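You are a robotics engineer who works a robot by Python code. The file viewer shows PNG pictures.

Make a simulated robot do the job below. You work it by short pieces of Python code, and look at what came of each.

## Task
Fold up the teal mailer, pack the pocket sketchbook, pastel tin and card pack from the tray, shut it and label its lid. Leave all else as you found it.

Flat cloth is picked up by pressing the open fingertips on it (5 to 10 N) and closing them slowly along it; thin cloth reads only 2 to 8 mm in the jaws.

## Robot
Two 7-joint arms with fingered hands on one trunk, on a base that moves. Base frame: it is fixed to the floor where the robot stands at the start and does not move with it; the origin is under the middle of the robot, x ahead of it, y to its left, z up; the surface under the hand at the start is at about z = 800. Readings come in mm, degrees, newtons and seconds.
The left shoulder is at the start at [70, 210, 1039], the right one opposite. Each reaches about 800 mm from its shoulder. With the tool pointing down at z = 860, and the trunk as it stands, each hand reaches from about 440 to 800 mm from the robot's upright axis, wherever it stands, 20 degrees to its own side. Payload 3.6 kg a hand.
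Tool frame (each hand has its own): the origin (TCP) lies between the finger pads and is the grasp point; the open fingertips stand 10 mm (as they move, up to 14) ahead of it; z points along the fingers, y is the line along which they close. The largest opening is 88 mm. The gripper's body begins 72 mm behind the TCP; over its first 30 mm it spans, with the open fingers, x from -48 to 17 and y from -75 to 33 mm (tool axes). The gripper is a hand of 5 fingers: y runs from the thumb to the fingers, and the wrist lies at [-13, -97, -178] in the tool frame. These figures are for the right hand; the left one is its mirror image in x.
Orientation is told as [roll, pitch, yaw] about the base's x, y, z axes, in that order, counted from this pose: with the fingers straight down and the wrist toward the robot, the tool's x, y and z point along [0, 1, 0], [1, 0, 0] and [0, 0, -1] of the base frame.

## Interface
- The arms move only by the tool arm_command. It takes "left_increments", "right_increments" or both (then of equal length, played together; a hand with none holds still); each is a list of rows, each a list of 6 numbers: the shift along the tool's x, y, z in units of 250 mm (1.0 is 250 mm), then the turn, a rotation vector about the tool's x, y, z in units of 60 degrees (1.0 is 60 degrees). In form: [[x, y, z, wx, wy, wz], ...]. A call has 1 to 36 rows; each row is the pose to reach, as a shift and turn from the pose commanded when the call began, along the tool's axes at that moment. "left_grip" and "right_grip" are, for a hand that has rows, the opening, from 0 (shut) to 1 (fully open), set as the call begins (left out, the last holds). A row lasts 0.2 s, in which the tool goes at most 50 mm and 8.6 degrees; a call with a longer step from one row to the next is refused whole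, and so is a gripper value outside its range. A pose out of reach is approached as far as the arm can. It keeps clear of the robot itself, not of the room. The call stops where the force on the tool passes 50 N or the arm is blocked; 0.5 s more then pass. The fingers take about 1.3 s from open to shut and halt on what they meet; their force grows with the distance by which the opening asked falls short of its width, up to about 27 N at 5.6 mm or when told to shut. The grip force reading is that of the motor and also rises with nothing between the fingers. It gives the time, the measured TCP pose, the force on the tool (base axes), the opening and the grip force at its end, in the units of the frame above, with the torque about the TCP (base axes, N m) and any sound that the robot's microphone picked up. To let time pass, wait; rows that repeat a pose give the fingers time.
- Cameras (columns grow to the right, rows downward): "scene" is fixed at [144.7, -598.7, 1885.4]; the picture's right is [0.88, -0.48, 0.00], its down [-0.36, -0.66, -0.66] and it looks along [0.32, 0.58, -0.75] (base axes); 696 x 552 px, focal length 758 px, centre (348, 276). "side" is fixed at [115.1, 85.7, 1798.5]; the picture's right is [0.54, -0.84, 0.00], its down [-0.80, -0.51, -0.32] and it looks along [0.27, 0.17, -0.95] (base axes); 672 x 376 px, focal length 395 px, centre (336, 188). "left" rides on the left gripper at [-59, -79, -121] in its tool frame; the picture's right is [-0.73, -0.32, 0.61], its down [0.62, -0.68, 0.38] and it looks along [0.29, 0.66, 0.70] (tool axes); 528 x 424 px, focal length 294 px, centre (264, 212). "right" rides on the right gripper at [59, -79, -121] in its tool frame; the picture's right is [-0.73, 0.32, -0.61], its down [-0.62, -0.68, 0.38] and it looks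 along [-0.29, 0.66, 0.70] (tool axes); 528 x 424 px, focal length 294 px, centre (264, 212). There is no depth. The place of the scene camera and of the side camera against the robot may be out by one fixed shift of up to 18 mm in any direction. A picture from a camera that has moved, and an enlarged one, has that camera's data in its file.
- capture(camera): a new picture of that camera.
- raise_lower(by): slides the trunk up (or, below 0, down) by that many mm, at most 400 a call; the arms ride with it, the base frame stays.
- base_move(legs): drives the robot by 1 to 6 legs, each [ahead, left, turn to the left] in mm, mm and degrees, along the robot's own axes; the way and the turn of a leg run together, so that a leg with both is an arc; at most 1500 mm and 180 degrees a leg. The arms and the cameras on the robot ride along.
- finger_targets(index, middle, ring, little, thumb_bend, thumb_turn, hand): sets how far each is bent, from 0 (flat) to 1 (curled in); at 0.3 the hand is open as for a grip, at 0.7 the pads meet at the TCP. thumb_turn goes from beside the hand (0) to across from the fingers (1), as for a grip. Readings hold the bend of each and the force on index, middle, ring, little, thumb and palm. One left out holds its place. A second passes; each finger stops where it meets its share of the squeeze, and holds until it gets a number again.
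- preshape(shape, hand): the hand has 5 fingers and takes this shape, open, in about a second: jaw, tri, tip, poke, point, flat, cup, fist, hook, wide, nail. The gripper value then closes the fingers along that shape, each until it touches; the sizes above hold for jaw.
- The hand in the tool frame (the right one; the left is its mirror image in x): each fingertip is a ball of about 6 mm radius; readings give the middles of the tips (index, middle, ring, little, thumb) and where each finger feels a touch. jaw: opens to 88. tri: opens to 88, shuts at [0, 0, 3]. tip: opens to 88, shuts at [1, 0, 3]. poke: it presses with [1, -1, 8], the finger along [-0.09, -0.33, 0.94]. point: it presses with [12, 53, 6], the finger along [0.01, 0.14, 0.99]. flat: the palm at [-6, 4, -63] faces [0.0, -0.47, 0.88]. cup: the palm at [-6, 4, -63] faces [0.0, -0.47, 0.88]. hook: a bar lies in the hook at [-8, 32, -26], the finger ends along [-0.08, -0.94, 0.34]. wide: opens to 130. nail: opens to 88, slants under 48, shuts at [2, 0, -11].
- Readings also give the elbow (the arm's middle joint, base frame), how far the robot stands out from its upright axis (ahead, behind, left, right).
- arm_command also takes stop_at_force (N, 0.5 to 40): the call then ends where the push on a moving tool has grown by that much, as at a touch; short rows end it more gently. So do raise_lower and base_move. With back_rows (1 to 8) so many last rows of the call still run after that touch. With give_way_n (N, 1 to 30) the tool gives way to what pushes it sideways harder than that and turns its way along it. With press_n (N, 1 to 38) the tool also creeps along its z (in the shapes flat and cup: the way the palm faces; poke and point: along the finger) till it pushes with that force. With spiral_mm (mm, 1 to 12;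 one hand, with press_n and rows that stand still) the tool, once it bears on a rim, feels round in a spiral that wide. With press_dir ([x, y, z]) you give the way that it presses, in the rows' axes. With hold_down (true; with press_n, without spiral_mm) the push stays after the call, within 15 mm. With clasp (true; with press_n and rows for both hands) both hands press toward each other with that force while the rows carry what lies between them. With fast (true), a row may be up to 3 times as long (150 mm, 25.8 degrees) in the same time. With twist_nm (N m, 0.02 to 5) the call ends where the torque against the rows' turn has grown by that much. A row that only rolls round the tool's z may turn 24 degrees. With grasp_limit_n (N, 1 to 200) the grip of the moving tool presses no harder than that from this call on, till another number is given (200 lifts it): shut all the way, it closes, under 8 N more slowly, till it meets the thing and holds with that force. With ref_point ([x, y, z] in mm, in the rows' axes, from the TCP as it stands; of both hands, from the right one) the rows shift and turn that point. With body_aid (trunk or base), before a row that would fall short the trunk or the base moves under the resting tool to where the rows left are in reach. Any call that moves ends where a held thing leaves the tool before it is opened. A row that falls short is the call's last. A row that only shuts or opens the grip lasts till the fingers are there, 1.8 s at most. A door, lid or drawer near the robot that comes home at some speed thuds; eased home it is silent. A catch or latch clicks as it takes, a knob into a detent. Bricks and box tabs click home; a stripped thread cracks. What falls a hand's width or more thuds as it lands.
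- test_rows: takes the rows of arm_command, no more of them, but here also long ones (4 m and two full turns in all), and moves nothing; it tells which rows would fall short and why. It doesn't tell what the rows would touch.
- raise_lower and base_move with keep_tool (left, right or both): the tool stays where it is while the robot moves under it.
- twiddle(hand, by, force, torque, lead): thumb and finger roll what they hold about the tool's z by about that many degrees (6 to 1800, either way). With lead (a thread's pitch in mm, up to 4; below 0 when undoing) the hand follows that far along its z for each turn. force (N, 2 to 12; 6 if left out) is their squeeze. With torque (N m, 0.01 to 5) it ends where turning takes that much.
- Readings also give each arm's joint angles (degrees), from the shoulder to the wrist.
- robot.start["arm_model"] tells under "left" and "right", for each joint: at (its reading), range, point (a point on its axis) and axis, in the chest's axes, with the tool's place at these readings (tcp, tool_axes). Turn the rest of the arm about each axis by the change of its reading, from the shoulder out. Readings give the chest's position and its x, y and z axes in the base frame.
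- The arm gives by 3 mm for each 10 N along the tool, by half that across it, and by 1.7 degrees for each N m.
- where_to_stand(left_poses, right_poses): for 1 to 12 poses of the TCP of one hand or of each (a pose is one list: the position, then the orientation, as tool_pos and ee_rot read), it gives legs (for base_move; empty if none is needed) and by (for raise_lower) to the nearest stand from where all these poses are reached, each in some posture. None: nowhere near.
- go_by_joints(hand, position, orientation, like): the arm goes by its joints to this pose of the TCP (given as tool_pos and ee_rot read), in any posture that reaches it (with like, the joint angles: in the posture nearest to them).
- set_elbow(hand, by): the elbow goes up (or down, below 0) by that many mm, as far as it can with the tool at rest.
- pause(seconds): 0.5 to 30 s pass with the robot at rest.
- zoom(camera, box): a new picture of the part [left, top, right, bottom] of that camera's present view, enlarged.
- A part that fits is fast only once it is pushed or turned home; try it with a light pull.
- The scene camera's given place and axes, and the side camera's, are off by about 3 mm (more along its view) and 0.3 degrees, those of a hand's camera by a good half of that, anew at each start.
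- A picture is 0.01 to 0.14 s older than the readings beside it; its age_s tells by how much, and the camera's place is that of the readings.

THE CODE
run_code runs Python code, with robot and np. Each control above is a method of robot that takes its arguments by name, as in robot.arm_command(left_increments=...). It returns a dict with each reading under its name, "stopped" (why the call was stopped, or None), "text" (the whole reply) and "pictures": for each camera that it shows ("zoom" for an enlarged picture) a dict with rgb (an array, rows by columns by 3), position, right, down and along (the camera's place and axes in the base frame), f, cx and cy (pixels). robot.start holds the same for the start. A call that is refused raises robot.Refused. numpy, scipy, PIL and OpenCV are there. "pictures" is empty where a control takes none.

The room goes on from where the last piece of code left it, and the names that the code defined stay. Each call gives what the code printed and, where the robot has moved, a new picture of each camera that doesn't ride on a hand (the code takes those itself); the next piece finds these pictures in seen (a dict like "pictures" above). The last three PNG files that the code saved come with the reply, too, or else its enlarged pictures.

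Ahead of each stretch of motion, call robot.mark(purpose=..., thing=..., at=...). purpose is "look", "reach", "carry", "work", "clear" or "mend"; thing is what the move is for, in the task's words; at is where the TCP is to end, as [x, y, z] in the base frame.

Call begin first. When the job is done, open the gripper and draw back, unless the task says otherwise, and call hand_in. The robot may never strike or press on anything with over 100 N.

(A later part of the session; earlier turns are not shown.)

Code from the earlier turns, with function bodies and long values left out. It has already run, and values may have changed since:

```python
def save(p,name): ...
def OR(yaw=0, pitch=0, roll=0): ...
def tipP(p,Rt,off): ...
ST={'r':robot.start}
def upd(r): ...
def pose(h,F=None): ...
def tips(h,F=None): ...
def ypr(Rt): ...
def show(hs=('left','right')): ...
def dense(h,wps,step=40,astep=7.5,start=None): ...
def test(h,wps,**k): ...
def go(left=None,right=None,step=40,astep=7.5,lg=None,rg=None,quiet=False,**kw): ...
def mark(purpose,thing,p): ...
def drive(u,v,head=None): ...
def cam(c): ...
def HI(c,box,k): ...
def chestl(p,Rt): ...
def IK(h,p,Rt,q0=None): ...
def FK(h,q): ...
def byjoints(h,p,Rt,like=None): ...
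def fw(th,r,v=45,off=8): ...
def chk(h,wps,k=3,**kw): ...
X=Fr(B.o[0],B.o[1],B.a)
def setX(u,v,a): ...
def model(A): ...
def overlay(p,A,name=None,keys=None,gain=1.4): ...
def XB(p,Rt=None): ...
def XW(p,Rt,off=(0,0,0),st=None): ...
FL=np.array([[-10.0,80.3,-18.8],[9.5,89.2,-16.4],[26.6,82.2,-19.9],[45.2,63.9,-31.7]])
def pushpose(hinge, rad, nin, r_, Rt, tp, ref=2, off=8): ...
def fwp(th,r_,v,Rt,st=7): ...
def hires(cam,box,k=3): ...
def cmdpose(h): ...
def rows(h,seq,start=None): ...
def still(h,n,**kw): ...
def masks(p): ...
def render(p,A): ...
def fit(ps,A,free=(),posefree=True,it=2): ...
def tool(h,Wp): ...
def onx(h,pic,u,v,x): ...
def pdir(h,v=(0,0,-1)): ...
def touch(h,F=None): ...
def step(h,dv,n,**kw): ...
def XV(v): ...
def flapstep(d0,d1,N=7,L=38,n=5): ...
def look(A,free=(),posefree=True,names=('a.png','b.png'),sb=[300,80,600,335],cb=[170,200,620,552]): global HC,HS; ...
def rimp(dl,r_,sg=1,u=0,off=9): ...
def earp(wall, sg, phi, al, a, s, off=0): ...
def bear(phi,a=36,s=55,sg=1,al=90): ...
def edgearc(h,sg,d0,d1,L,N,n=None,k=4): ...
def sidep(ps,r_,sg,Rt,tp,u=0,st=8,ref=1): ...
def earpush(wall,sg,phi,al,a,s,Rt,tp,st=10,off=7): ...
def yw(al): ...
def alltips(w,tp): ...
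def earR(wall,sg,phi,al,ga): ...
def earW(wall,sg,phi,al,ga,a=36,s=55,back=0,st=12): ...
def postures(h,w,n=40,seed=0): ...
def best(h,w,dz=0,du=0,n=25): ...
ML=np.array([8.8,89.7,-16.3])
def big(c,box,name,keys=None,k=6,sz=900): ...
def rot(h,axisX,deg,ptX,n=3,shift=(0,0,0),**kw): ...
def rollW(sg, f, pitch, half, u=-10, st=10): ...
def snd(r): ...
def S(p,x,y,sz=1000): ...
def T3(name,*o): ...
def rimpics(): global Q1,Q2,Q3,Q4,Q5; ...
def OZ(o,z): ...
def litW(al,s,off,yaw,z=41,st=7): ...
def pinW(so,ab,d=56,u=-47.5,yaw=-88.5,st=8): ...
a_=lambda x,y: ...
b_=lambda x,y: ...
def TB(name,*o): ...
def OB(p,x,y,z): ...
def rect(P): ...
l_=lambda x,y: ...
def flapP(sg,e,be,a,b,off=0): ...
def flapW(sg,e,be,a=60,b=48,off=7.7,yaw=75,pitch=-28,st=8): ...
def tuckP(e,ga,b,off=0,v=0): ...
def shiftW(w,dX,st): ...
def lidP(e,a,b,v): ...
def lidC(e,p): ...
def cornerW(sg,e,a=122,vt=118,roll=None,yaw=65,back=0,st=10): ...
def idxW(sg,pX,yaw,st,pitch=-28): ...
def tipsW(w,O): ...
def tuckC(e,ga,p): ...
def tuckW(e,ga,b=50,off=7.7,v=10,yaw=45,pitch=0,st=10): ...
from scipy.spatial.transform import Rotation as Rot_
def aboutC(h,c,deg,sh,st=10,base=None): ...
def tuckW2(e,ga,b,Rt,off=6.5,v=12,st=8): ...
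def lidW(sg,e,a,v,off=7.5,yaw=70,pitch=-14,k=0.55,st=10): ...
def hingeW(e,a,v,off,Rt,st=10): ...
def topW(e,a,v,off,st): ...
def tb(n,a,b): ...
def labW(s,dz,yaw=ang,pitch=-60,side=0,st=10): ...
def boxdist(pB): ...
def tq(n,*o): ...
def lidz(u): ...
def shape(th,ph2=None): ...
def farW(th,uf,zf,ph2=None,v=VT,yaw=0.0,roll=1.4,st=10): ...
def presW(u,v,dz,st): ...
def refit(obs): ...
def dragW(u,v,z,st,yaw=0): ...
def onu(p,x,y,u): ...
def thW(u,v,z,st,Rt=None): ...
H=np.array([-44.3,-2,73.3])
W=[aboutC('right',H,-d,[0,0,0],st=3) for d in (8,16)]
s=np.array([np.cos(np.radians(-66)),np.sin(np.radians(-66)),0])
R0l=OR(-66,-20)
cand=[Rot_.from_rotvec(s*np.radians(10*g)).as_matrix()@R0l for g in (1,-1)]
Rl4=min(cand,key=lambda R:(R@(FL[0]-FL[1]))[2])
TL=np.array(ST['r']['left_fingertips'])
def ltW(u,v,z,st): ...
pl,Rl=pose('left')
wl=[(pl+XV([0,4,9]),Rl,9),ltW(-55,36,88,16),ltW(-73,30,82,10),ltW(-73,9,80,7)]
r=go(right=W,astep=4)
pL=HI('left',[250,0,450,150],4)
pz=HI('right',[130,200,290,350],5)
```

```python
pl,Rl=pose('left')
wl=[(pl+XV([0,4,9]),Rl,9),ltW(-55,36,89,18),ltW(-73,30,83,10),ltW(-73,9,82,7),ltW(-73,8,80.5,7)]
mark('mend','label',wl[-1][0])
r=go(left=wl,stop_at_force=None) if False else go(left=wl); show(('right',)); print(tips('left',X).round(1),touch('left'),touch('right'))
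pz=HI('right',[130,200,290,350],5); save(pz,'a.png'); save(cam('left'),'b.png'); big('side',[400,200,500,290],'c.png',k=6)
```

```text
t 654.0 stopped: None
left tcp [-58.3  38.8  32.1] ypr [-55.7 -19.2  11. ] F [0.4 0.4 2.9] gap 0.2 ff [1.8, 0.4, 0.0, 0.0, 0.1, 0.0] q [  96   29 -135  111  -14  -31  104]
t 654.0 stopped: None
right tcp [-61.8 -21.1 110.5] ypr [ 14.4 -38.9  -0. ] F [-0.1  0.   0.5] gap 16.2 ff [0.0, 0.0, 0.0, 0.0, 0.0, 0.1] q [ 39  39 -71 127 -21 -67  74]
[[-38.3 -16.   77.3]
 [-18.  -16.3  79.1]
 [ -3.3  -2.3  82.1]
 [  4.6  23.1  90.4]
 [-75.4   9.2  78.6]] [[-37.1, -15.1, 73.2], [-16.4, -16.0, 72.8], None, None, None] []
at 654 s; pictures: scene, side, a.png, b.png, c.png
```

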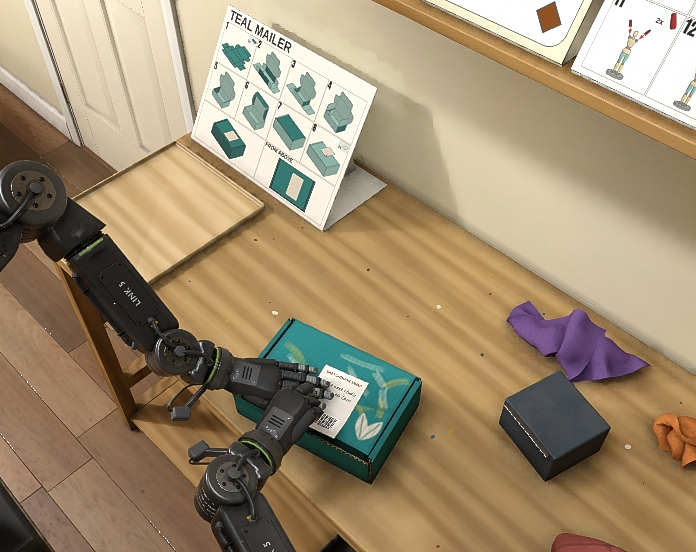

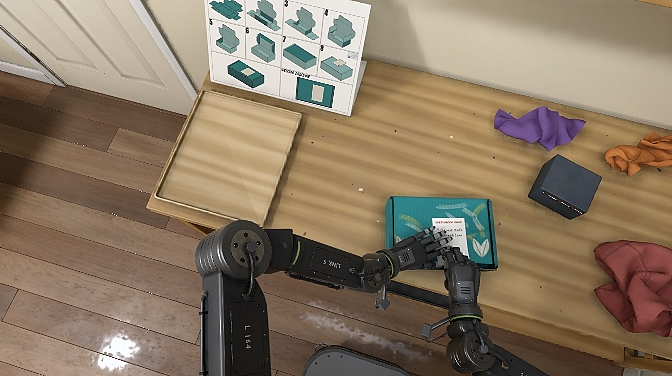

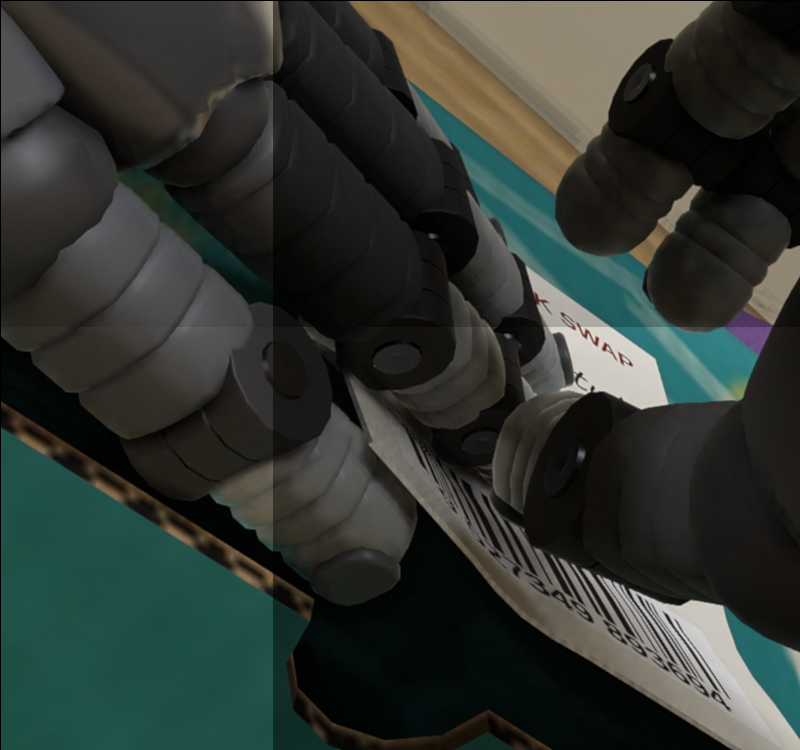

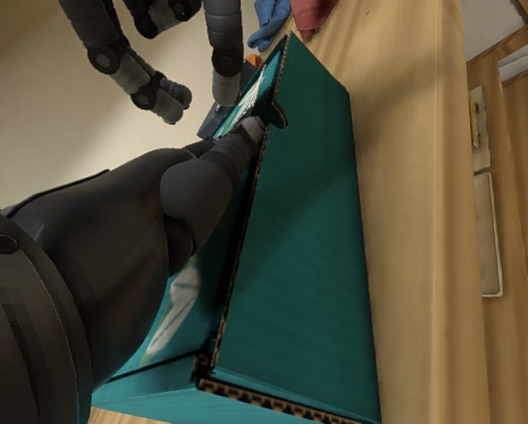

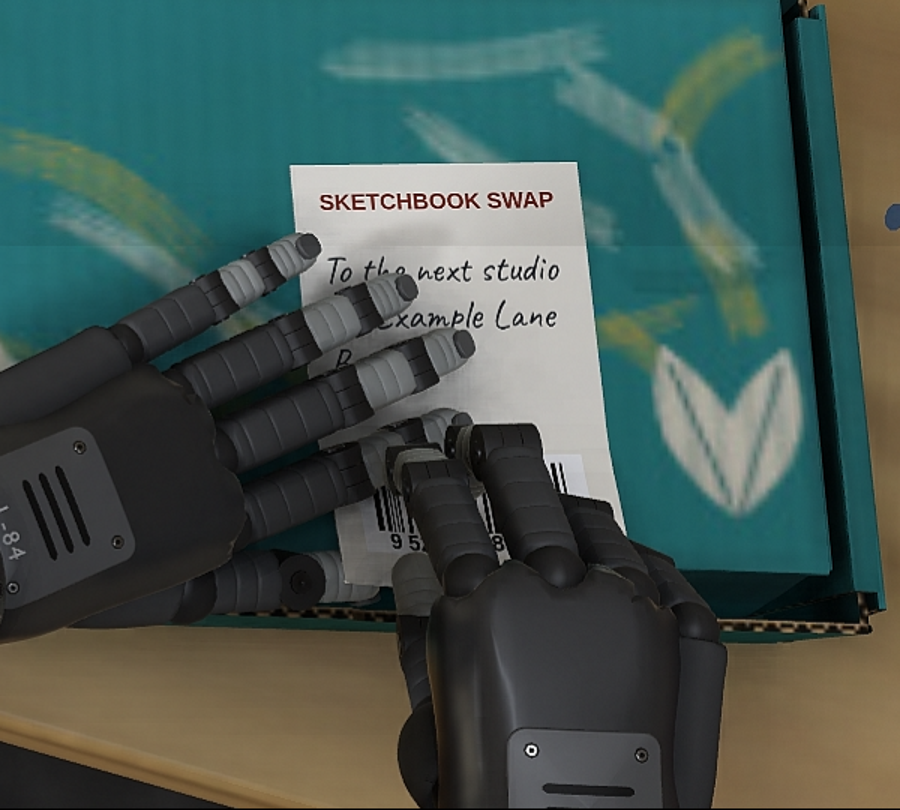

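```python
q2=big('side',[380,185,510,285],'c.png',k=6); q1=big('scene',[225,305,445,500],'b.png',k=5)
pz=HI('right',[130,200,330,390],4); save(pz,'a.png')
```

```text
at 654 s; pictures: c.png, b.png, a.png
```

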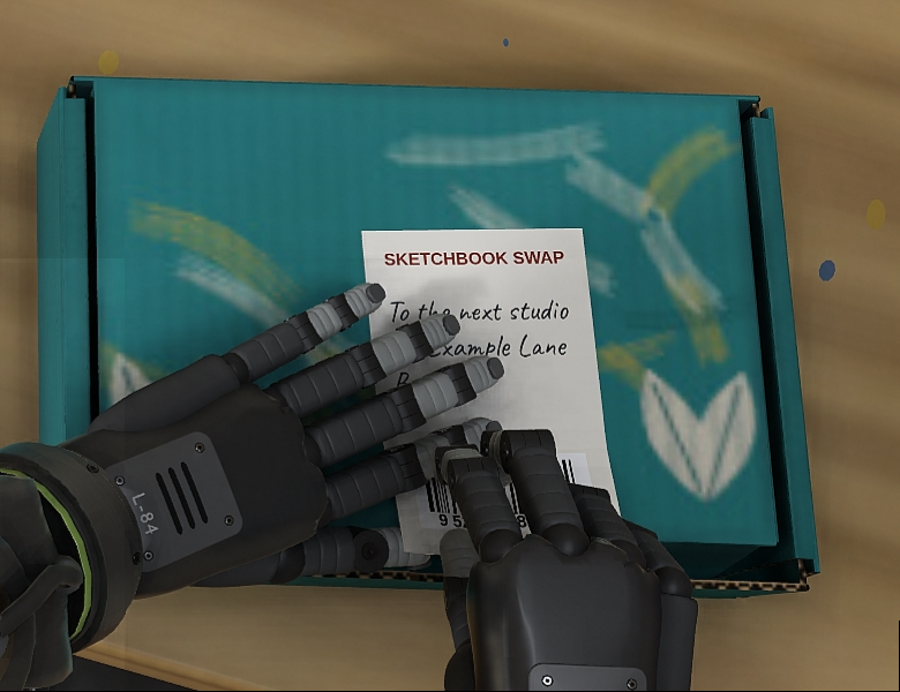

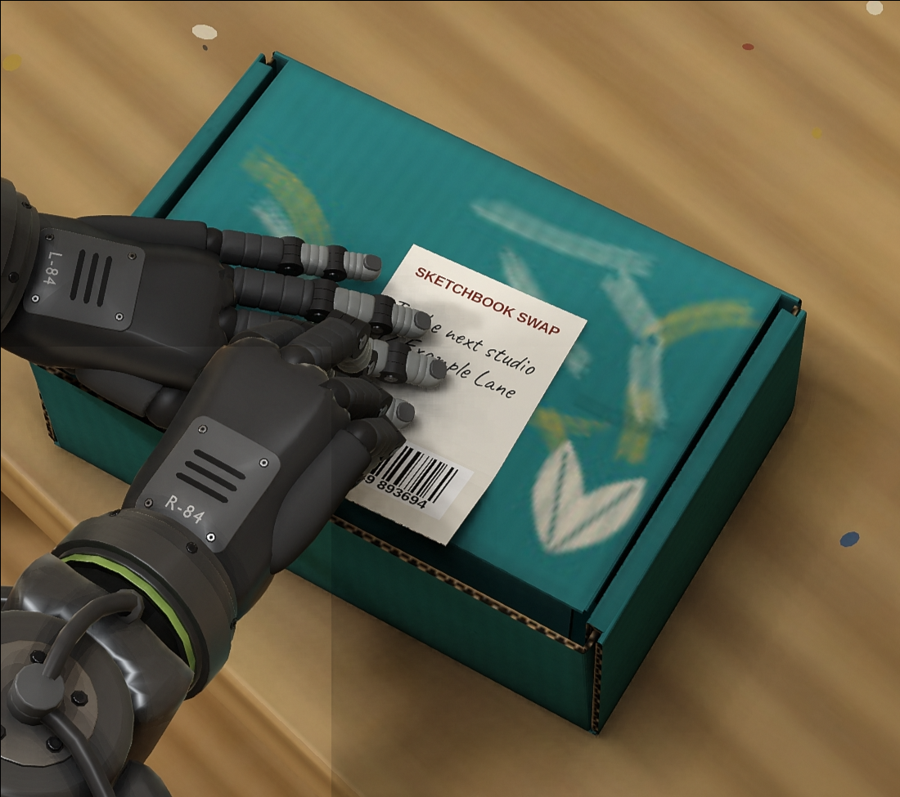

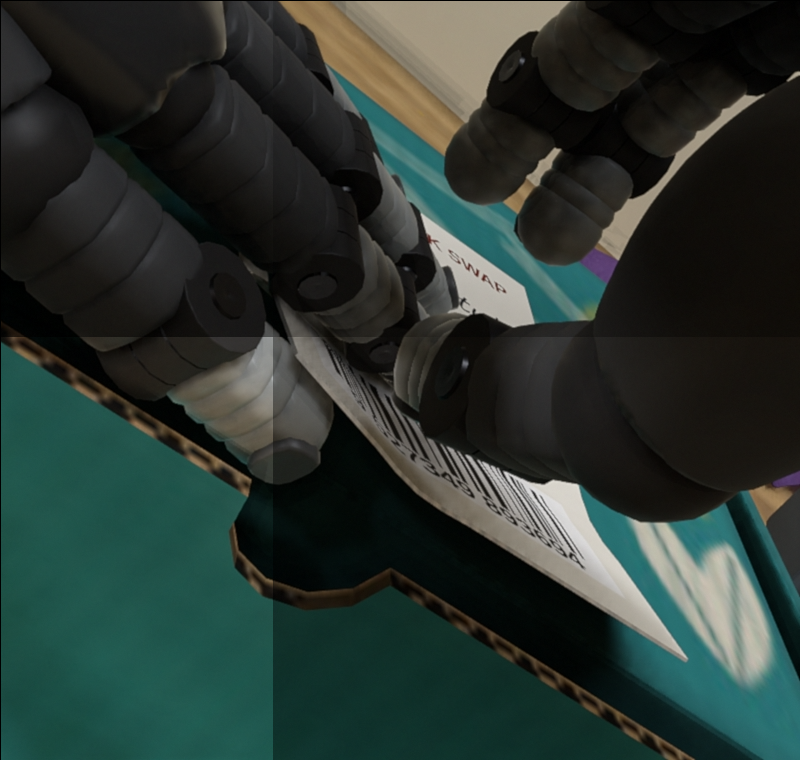

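```python
BR=T3('lid BR',S(q1,779,294,900),S(q2,739,96,900)); FRl=T3('lid FR',S(q1,586,612,900),S(q2,777,544,900)); BL=T3('lid BL',S(q1,288,61,900),S(q2,95,80,900))
refit([((80.5,-113.6),BR),((-75.3,-113.6),FRl),((80.5,113.6),BL)])
T3('label far L',S(q1,413,244,900),S(q2,361,230,900)); T3('label far R',S(q1,587,321,900),S(q2,582,228,900))
nR=T3('near R',S(q1,446,545,900),S(pz,688,659)) if False else None
def Sp(p,x,y): return (p,x,y)
nR=T3('near R',S(q1,446,545,900),Sp(pz,688,659)); nL=T3('near L',S(q2,403,553,900),Sp(pz,295,353))
print('kink',onu(pz,420,492,-82),onu(pz,420,492,-80)); print(tips('left',X).round(1)[[0,4]], tips('right',X).round(1)[[0,4]])
```

```text
lid BR [  86.8 -113.3   75.7] [1.1 1.1]
lid FR [ -68.1 -115.9   71. ] [0.4 0.4]
lid BL [ 84.1 113.4  73.6] [0.9 0.9]
X [ 8.4 -2.8 15.2] res [[0.5, -0.3], [-0.4, 0.1], [-0.1, 0.2]]
label far L [28.7 21.8 73.9] [0.4 0.4]
label far R [ 31.3 -54.9  75. ] [0.3 0.3]
near R [-81.6 -59.5  84.1] [1.4 1.4]
near L [-84.7  17.2  91.2] [0.3 0.3]
kink [-82.   -9.2  84. ] [-80.  -10.3  82.8]
[[-43.7 -14.2  77.3]
 [-80.5  11.5  78.6]] [[-58.8   7.9 116.1]
 [-83.1   0.9  99.3]]
at 654 s; pictures: none, as the robot has not moved
```

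```python
THt=np.array([0.2,-15.4,1.8])
W=[thW(-97,-3,98,8,OR(0,-46)),thW(-99,-4.5,76,10),thW(-91,-4.5,74.5,4),thW(-84,-4.5,76,3),thW(-79,-5.5,80.5,3),thW(-73,-9,85,4)]
mark('mend','label',W[-1][0])
r=go(right=W,stop_at_force=4); show(('left',)); print(tips('right',X).round(1)[[0,4]],touch('right'))
pz=HI('right',[130,180,330,370],4); save(pz,'a.png'); save(cam('left'),'b.png'); q1=big('scene',[280,350,400,470],'c.png',k=6)
```

```text
t 657.0 stopped: stopped in row 10 (right hand): the force on the tool changed by as much as was asked; the commanded pose now lies on the row's line, as far along as the tool got
right tcp [-72.8 -31.2  88.2] ypr [ 14.8 -54.9   0.5] F [-0.9 -0.1  0. ] gap 15.1 ff [0.0, 0.0, 0.0, 0.1, 0.7, 0.0] q [ 28  40 -73 120 -55 -58  92]
t 657.0 stopped: stopped in row 10 (right hand): the force on the tool changed by as much as was asked; the commanded pose now lies on the row's line, as far along as the tool got
left tcp [-58.1  39.   33.5] ypr [-55.7 -19.4  10.8] F [-0.1 -0.9  2.8] gap 80.4 ff [3.2, 0.1, 0.0, 0.0, 0.1, 0.1] q [  96   29 -135  110  -14  -31  104]
[[-74.2   1.2  97.4]
 [-91.6  -6.   74.4]] [None, None, None, None, [-86.5, -10.6, 70.0]]
at 657 s; pictures: scene, side, a.png, b.png, c.png
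```

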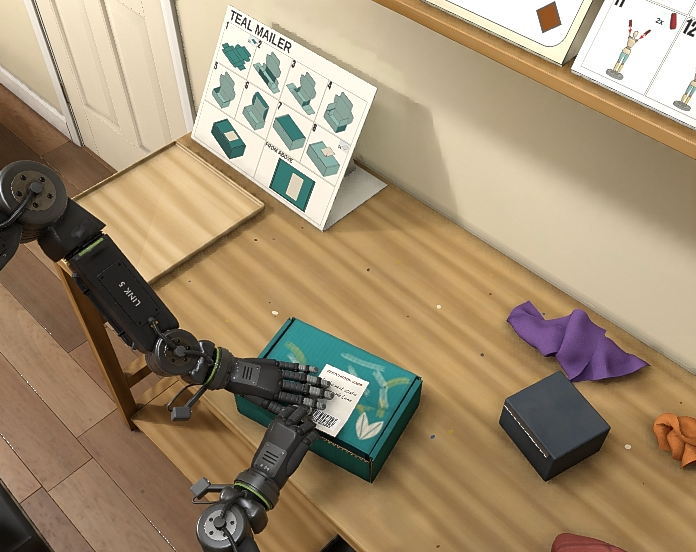

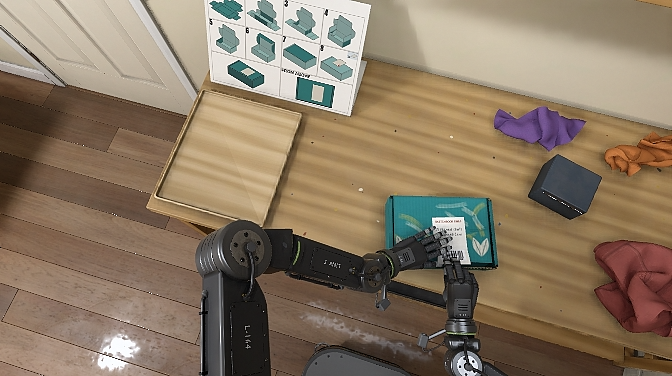

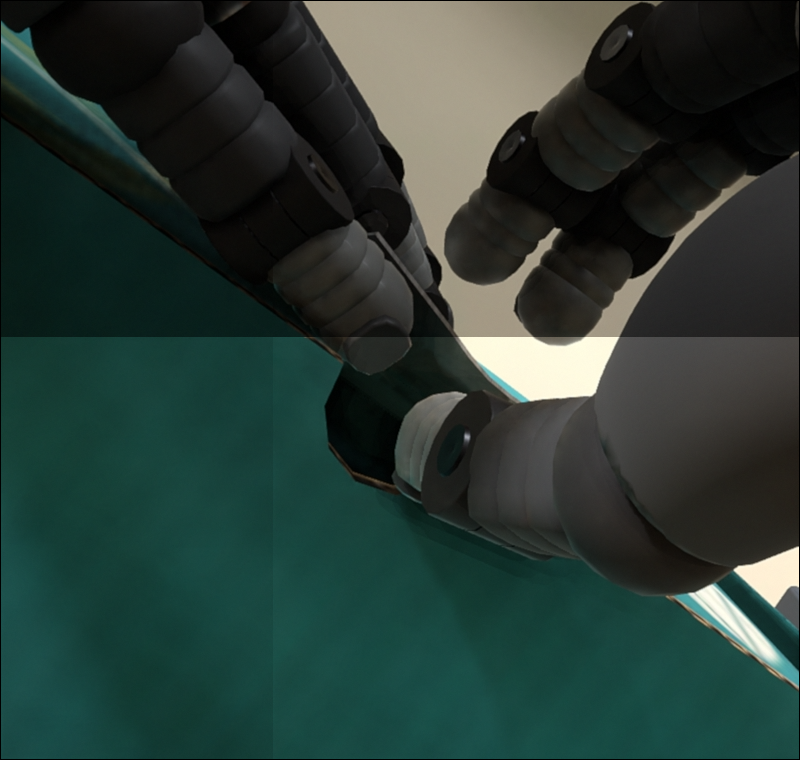

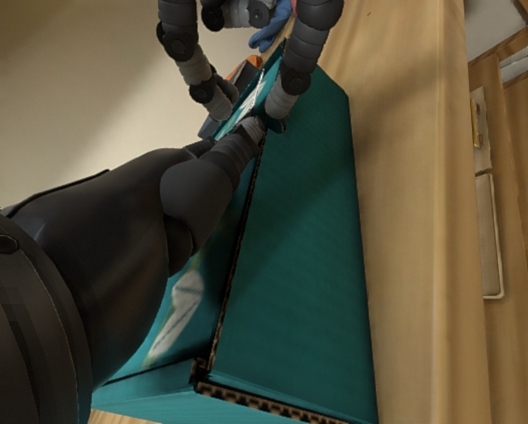

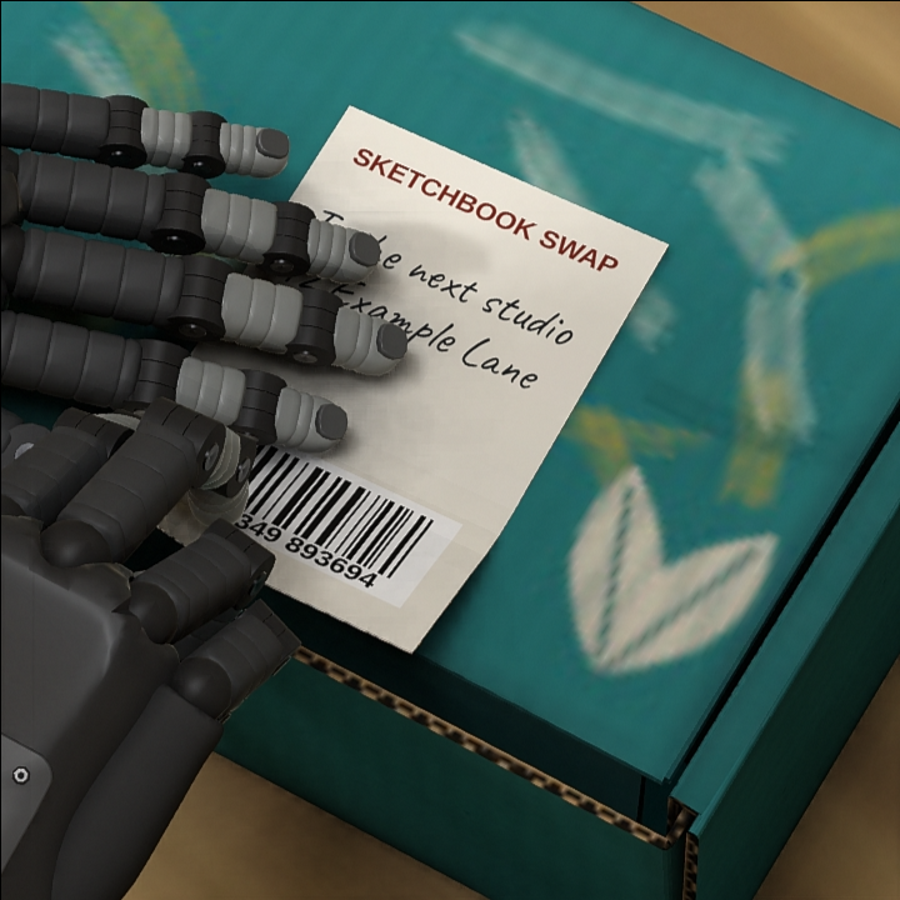

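```python
W=[thW(-91,-2.5,76,3),thW(-83,-2.5,77,3),thW(-78,-4,81,3),thW(-72,-8,85,4)]
r=go(right=W,stop_at_force=5); show(('left',)); print(tips('right',X).round(1)[[0,4]],touch('right'))
pz=HI('right',[130,180,330,370],4); save(pz,'a.png'); save(cam('left'),'b.png'); q1=big('scene',[280,350,400,470],'c.png',k=6)
```

```text
t 660.1 stopped: stopped in row 11 (right hand): the force on the tool changed by as much as was asked; the commanded pose now lies on the row's line, as far along as the tool got
right tcp [-55.1 -25.2  97.4] ypr [ 15.4 -55.   -0.2] F [-1.3  2.4  0.9] gap 14.5 ff [0.1, 0.0, 0.0, 0.1, 0.9, 0.0] q [ 30  39 -71 119 -52 -56  91]
t 660.1 stopped: stopped in row 11 (right hand): the force on the tool changed by as much as was asked; the commanded pose now lies on the row's line, as far along as the tool got
left tcp [-57.7  39.2  33.7] ypr [-55.1 -19.6  10.4] F [1.5 0.1 2.3] gap 0.0 ff [2.6, 0.1, 0.0, 0.0, 0.1, 0.1] q [  95   29 -134  110  -14  -31  104]
[[-55.6   2.3 106.6]
 [-73.5  -5.7  82.6]] [None, None, None, None, [-72.3, -6.3, 88.0]]
at 660 s; pictures: scene, side, a.png, b.png, c.png
```

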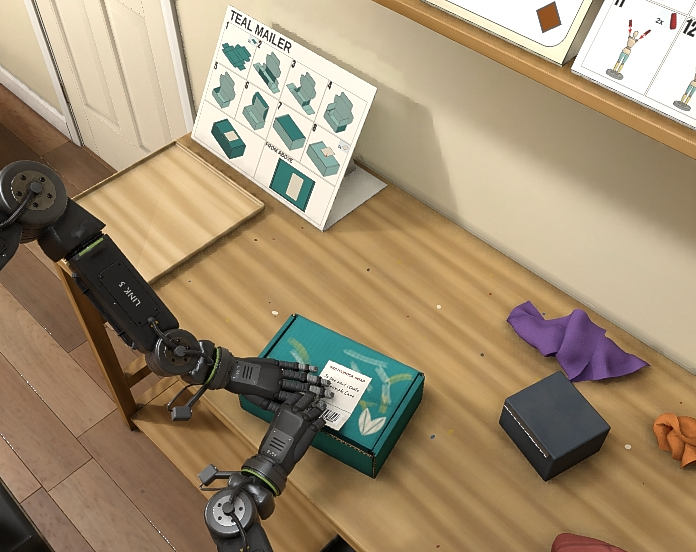

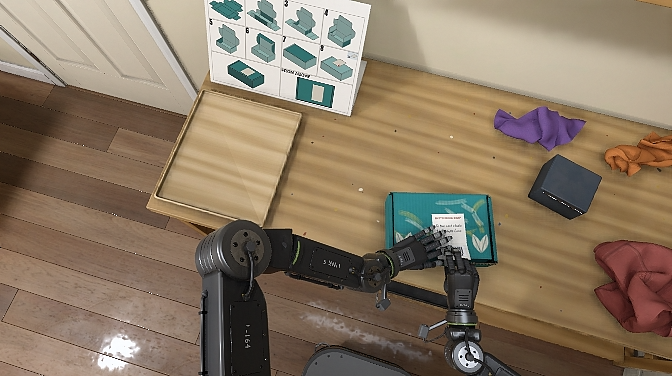

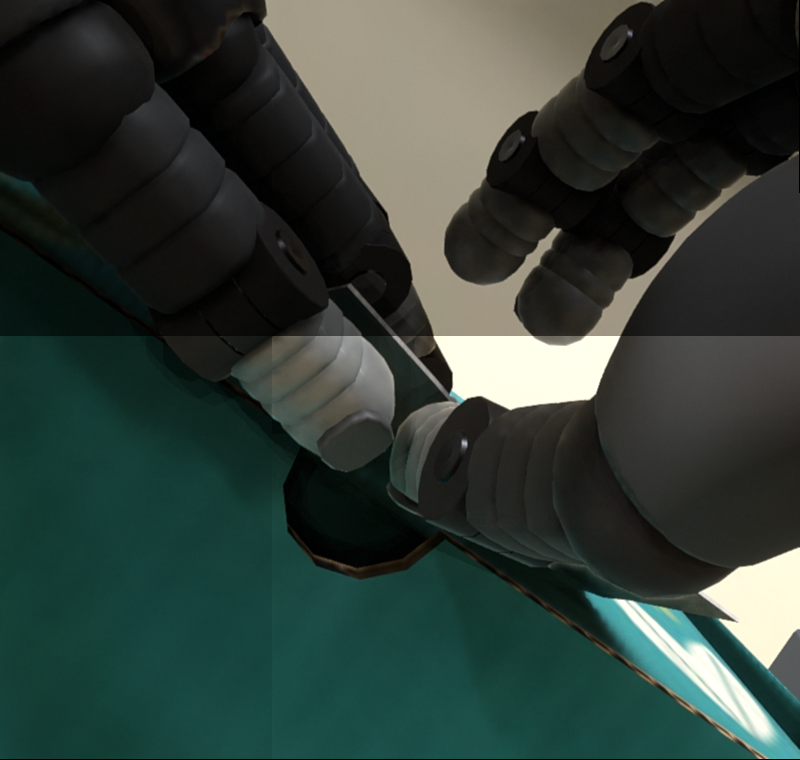

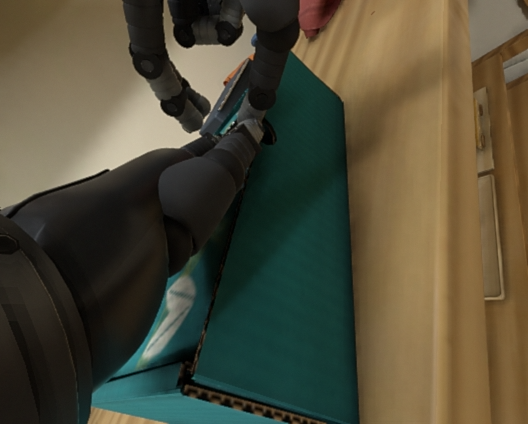

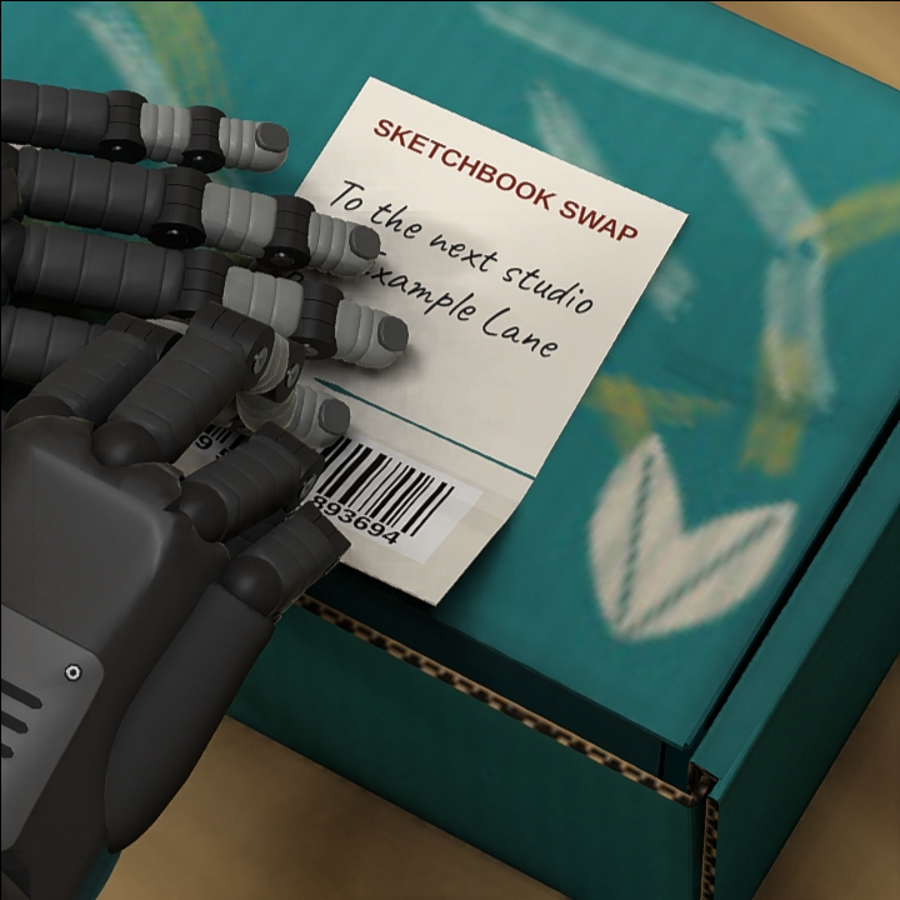

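```python
pl,Rl=pose('left'); pr,Rr=pose('right')
wl=[(pl+XV([1,0,3]),Rl,3),(pl+XV([6,0,5]),Rl,3),(pl+XV([10,0,7]),Rl,3)]
wr=[(pr+XV([1,0,2.5]),Rr,3),(pr+XV([6,-1,5]),Rr,3),(pr+XV([12,-5,7]),Rr,3.5)]
r=go(left=wl,right=wr); print(tips('right',X).round(1)[[0,4]],touch('right'),touch('left'))
pz=HI('right',[130,180,330,370],4); save(pz,'a.png'); q2=big('side',[380,180,510,280],'b.png',k=6); q1=big('scene',[230,305,450,500],'c.png',k=5)
```

```text
t 662.8 stopped: None
left tcp [-48.8  42.4  41.5] ypr [-55.3 -19.4  10.6] F [-0.  -0.4 -0.5] gap 80.6 ff [0.0, 0.1, 0.0, 0.0, 0.0, 0.1] q [  94   32 -131  109   -9  -29   97]
right tcp [-43.6 -26.7 104.1] ypr [ 15.4 -55.2  -0.4] F [ 0.1 -0.2 -0.6] gap 14.7 ff [0.1, 0.0, 0.0, 0.0, 0.0, 0.0] q [ 31  39 -70 118 -50 -55  90]
[[-44.9  -2.1 113.3]
 [-62.9  -9.3  90.4]] [] []
at 663 s; pictures: scene, side, a.png, b.png, c.png
```

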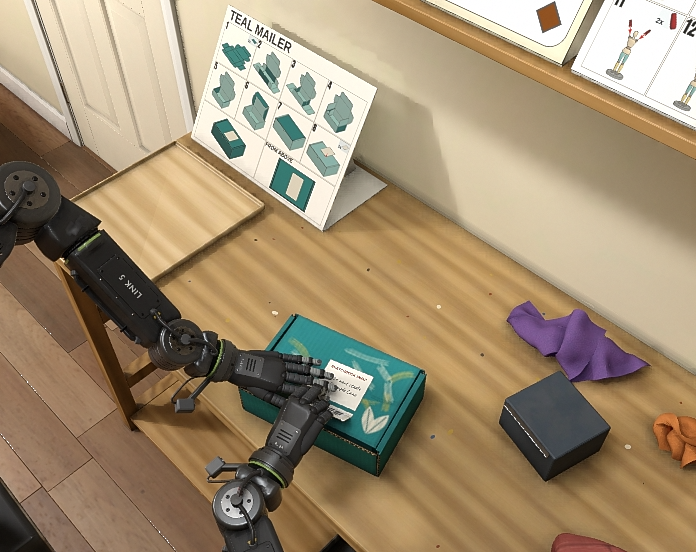

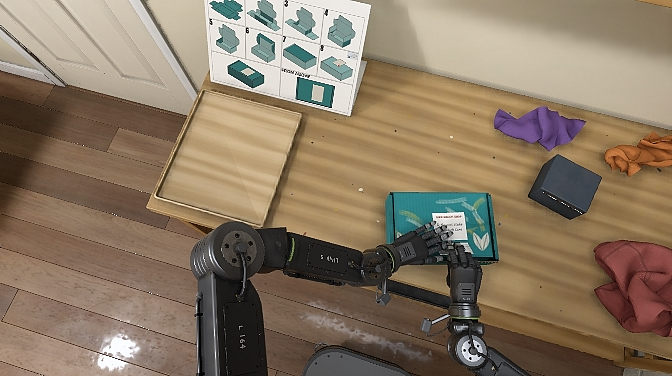

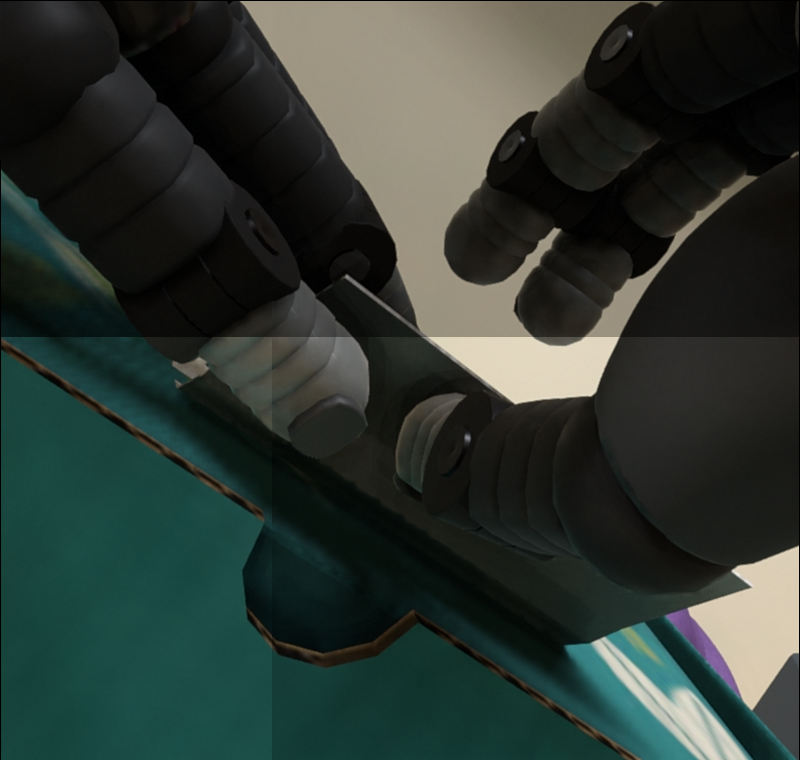

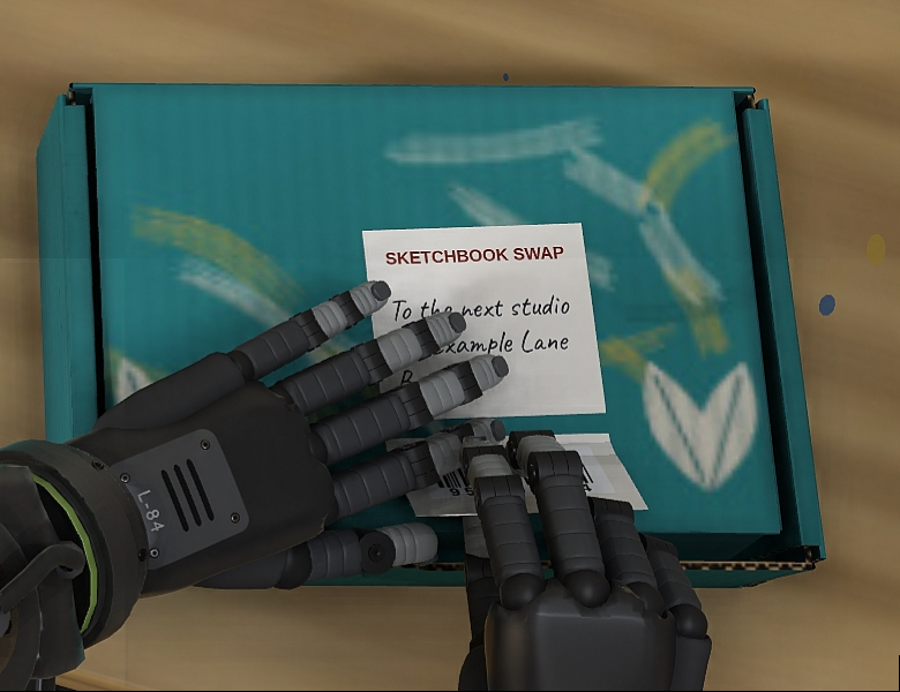

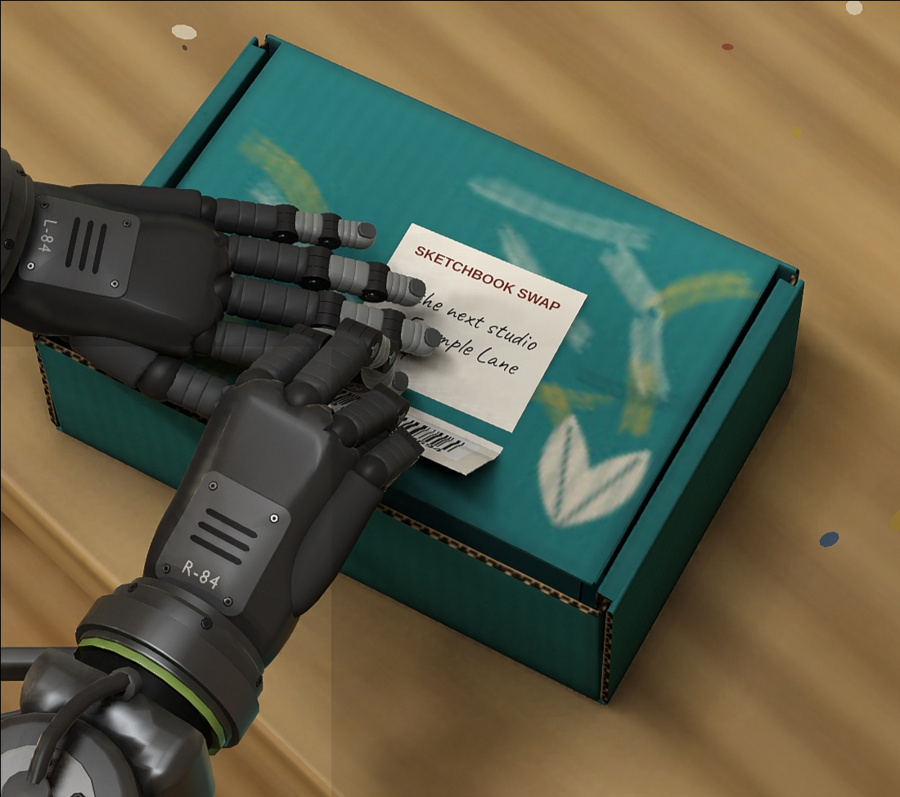

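```python
BR=T3('lid BR',S(q1,778,262,900),S(q2,734,88,900)); FRl=T3('lid FR',S(q1,594,585,900),S(q2,781,533,900)); BL=T3('lid BL',S(q1,281,41,900),S(q2,93,84,900))
refit([((80.5,-113.6),BR),((-75.3,-113.6),FRl),((80.5,113.6),BL)])
nR=T3('near R',S(q1,468,475,900),S(q2,648,509,900),(pz,751,586)); nL=T3('near L',S(q2,415,518,900),(pz,347,276))
print(tips('left',X).round(1)[[0,4]], tips('right',X).round(1)[[0,4]])
```

```text
lid BR [  96.2 -113.1   76.3] [0.6 0.6]
lid FR [ -59.4 -117.    69.6] [0.2 0.2]
lid BL [ 91.7 114.   74.2] [0.9 0.9]
X [21.8 -0.7 16.4] res [[0.2, -0.2], [0.0, 0.4], [-0.2, -0.1]]
near R [-72.6 -59.7  99.6] [0.9 0.4 0.8]
near L [-76.5  17.1 100.4] [0.6 0.6]
[[-46.9  -8.3  85.9]
 [-83.3  16.7  89.2]] [[-58.3   0.6 113.3]
 [-76.5  -6.2  90.4]]
at 663 s; pictures: none, as the robot has not moved
```

```python
pl,Rl=pose('left'); Rl5=OR(-76,-12)
def lmW(u,v,z,st): return XW(np.array([u,v,z]),Rl5,ML,st=st)
wl=[(pl+XV([0,22,3]),Rl,11),lmW(-22,38,88,14),lmW(-22,44,79,5)]
Rg=OR(0,-43)
def tcpW(u,v,z,Rt,st): return XB(np.array([u,v,z],float),Rt)+(st,)
wr=[tcpW(-60.5,-13,102,OR(0,-49),3),tcpW(-59,-20.5,99.7,Rg,3)]
print([tipsW(w,np.array(ST['r']['right_fingertips'])[[0,4]]).round(1).tolist() for w in wr])
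mark('mend','label',wr[-1][0])
r=go(left=wl,right=wr,astep=4)
r=still('left',6,press_n=16,press_dir=pdir('left'),hold_down=True); print(touch('left'),touch('right'),tips('right',X).round(1)[[0,4]])
pz=HI('right',[130,180,330,370],4); save(pz,'a.png'); save(cam('left'),'b.png')
```

```text
[[[-48.0, -5.7, 110.0], [-68.4, -12.8, 89.1]], [[-45.8, -13.2, 106.3], [-68.2, -20.3, 87.7]]]
t 665.2 stopped: None
left tcp [-59.9 103.8  45. ] ypr [-59.5 -12.    0.2] F [ 0.5  0.2 -0.7] gap 80.6 ff [0.0, 0.0, 0.1, 0.0, 0.0, 0.0] q [ 103   38 -138  106   -4   -3   96]
right tcp [-28.1 -37.3 100.3] ypr [ 16.5 -42.7  -0.1] F [-0.3  0.3  0.1] gap 14.7 ff [0.0, 0.1, 0.0, 0.1, 0.0, 0.0] q [ 39  41 -70 120 -26 -55  79]
t 667.1 stopped: None
left tcp [-59.1 102.   37.2] ypr [-59.6 -14.    0.6] F [-1.8  1.3 14.8] gap 0.0 ff [5.7, 5.5, 3.2, 0.0, 0.0, 0.0] q [  98   40 -134  105   -6   -3   94]
[[-39.4, 48.1, 73.7], [-19.8, 42.6, 74.6], [-3.6, 54.2, 74.5], None, None] [] [[-45.1 -13.5 106.9]
 [-67.6 -20.6  88.3]]
at 667 s; pictures: scene, side, a.png, b.png
```

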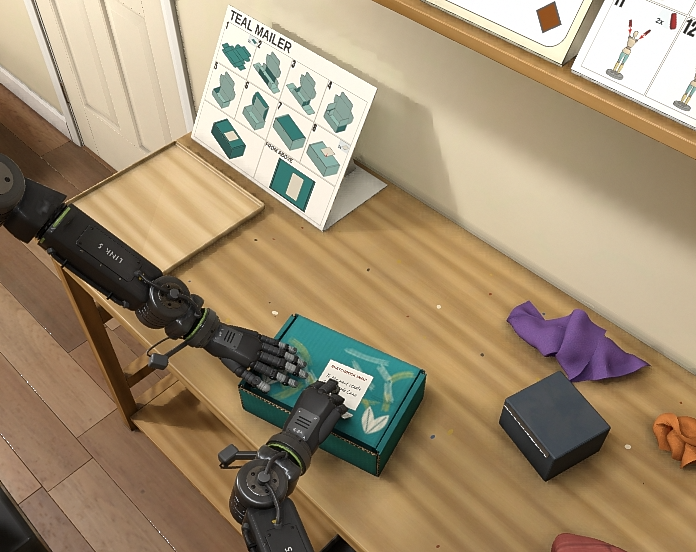

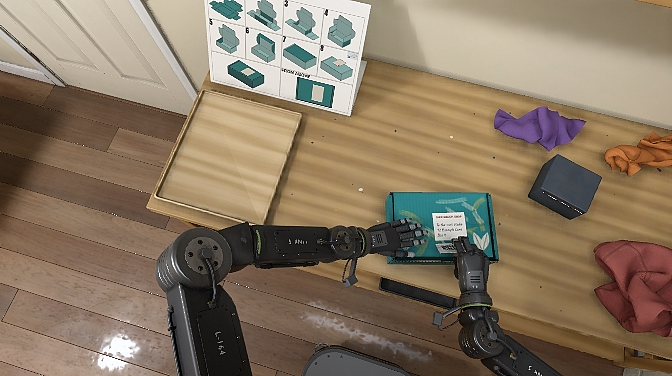

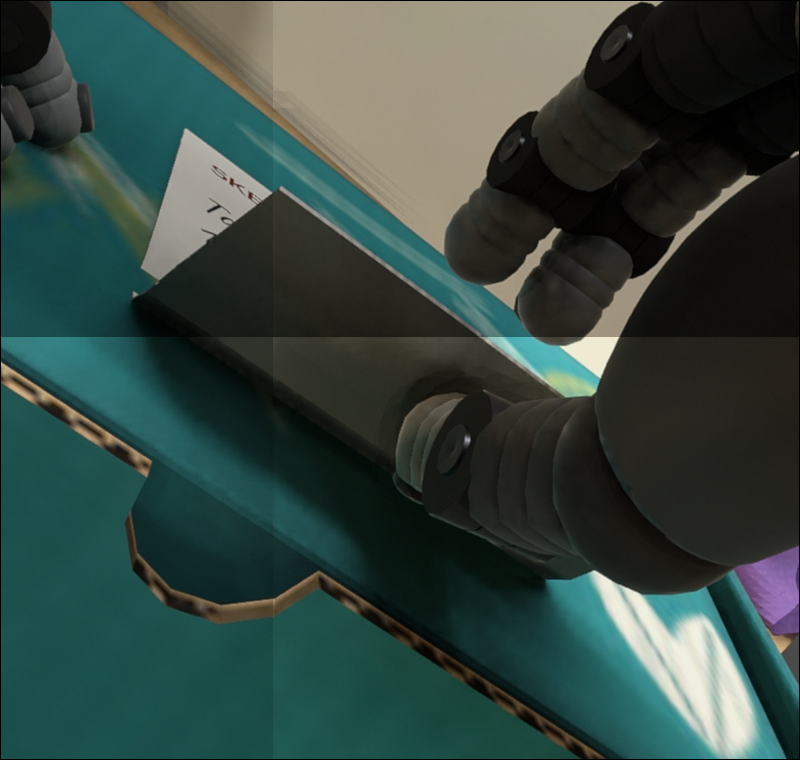

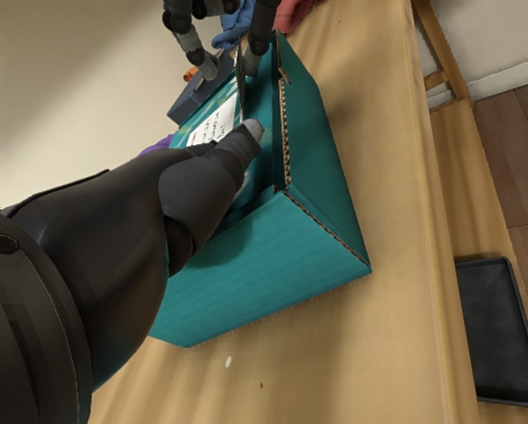

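```python
rows_=[[0,-3.5/250,0,0,0,0],[0,-7/250,0,0,0,0]]+[[0,-7/250,0,0,0,0]]*4
r=upd(robot.arm_command(right_increments=rows_,right_grip=0.0,grasp_limit_n=12)); show(); print(touch('right'),tips('right',X).round(1)[[0,1,4]])
pz=HI('right',[130,180,330,370],4); save(pz,'a.png'); pL=HI('left',[170,0,330,160],5); save(pL,'b.png')
```

```text
t 669.9 stopped: None
left tcp [-59.2 102.7  37.5] ypr [-59.8 -14.2   0.9] F [-0.2 -2.4 16.5] gap 0.0 ff [1.5, 11.1, 4.0, 0.0, 0.1, 0.0] q [  98   41 -134  105   -6   -4   93]
right tcp [-35.3 -39.8  95.8] ypr [ 16.5 -42.8  -0. ] F [-2.9  1.5  1.8] gap 0.2 ff [8.9, 4.3, 0.0, 0.0, 13.1, 0.0] q [ 37  42 -70 120 -27 -55  80]
[[-65.3, -13.4, 92.5], [-64.6, -29.8, 92.3], None, None, [-64.9, -22.2, 92.0]] [[-62.2 -13.4  94.4]
 [-61.7 -28.8  95.1]
 [-68.9 -21.2  89.3]]
at 670 s; pictures: scene, side, a.png, b.png
```

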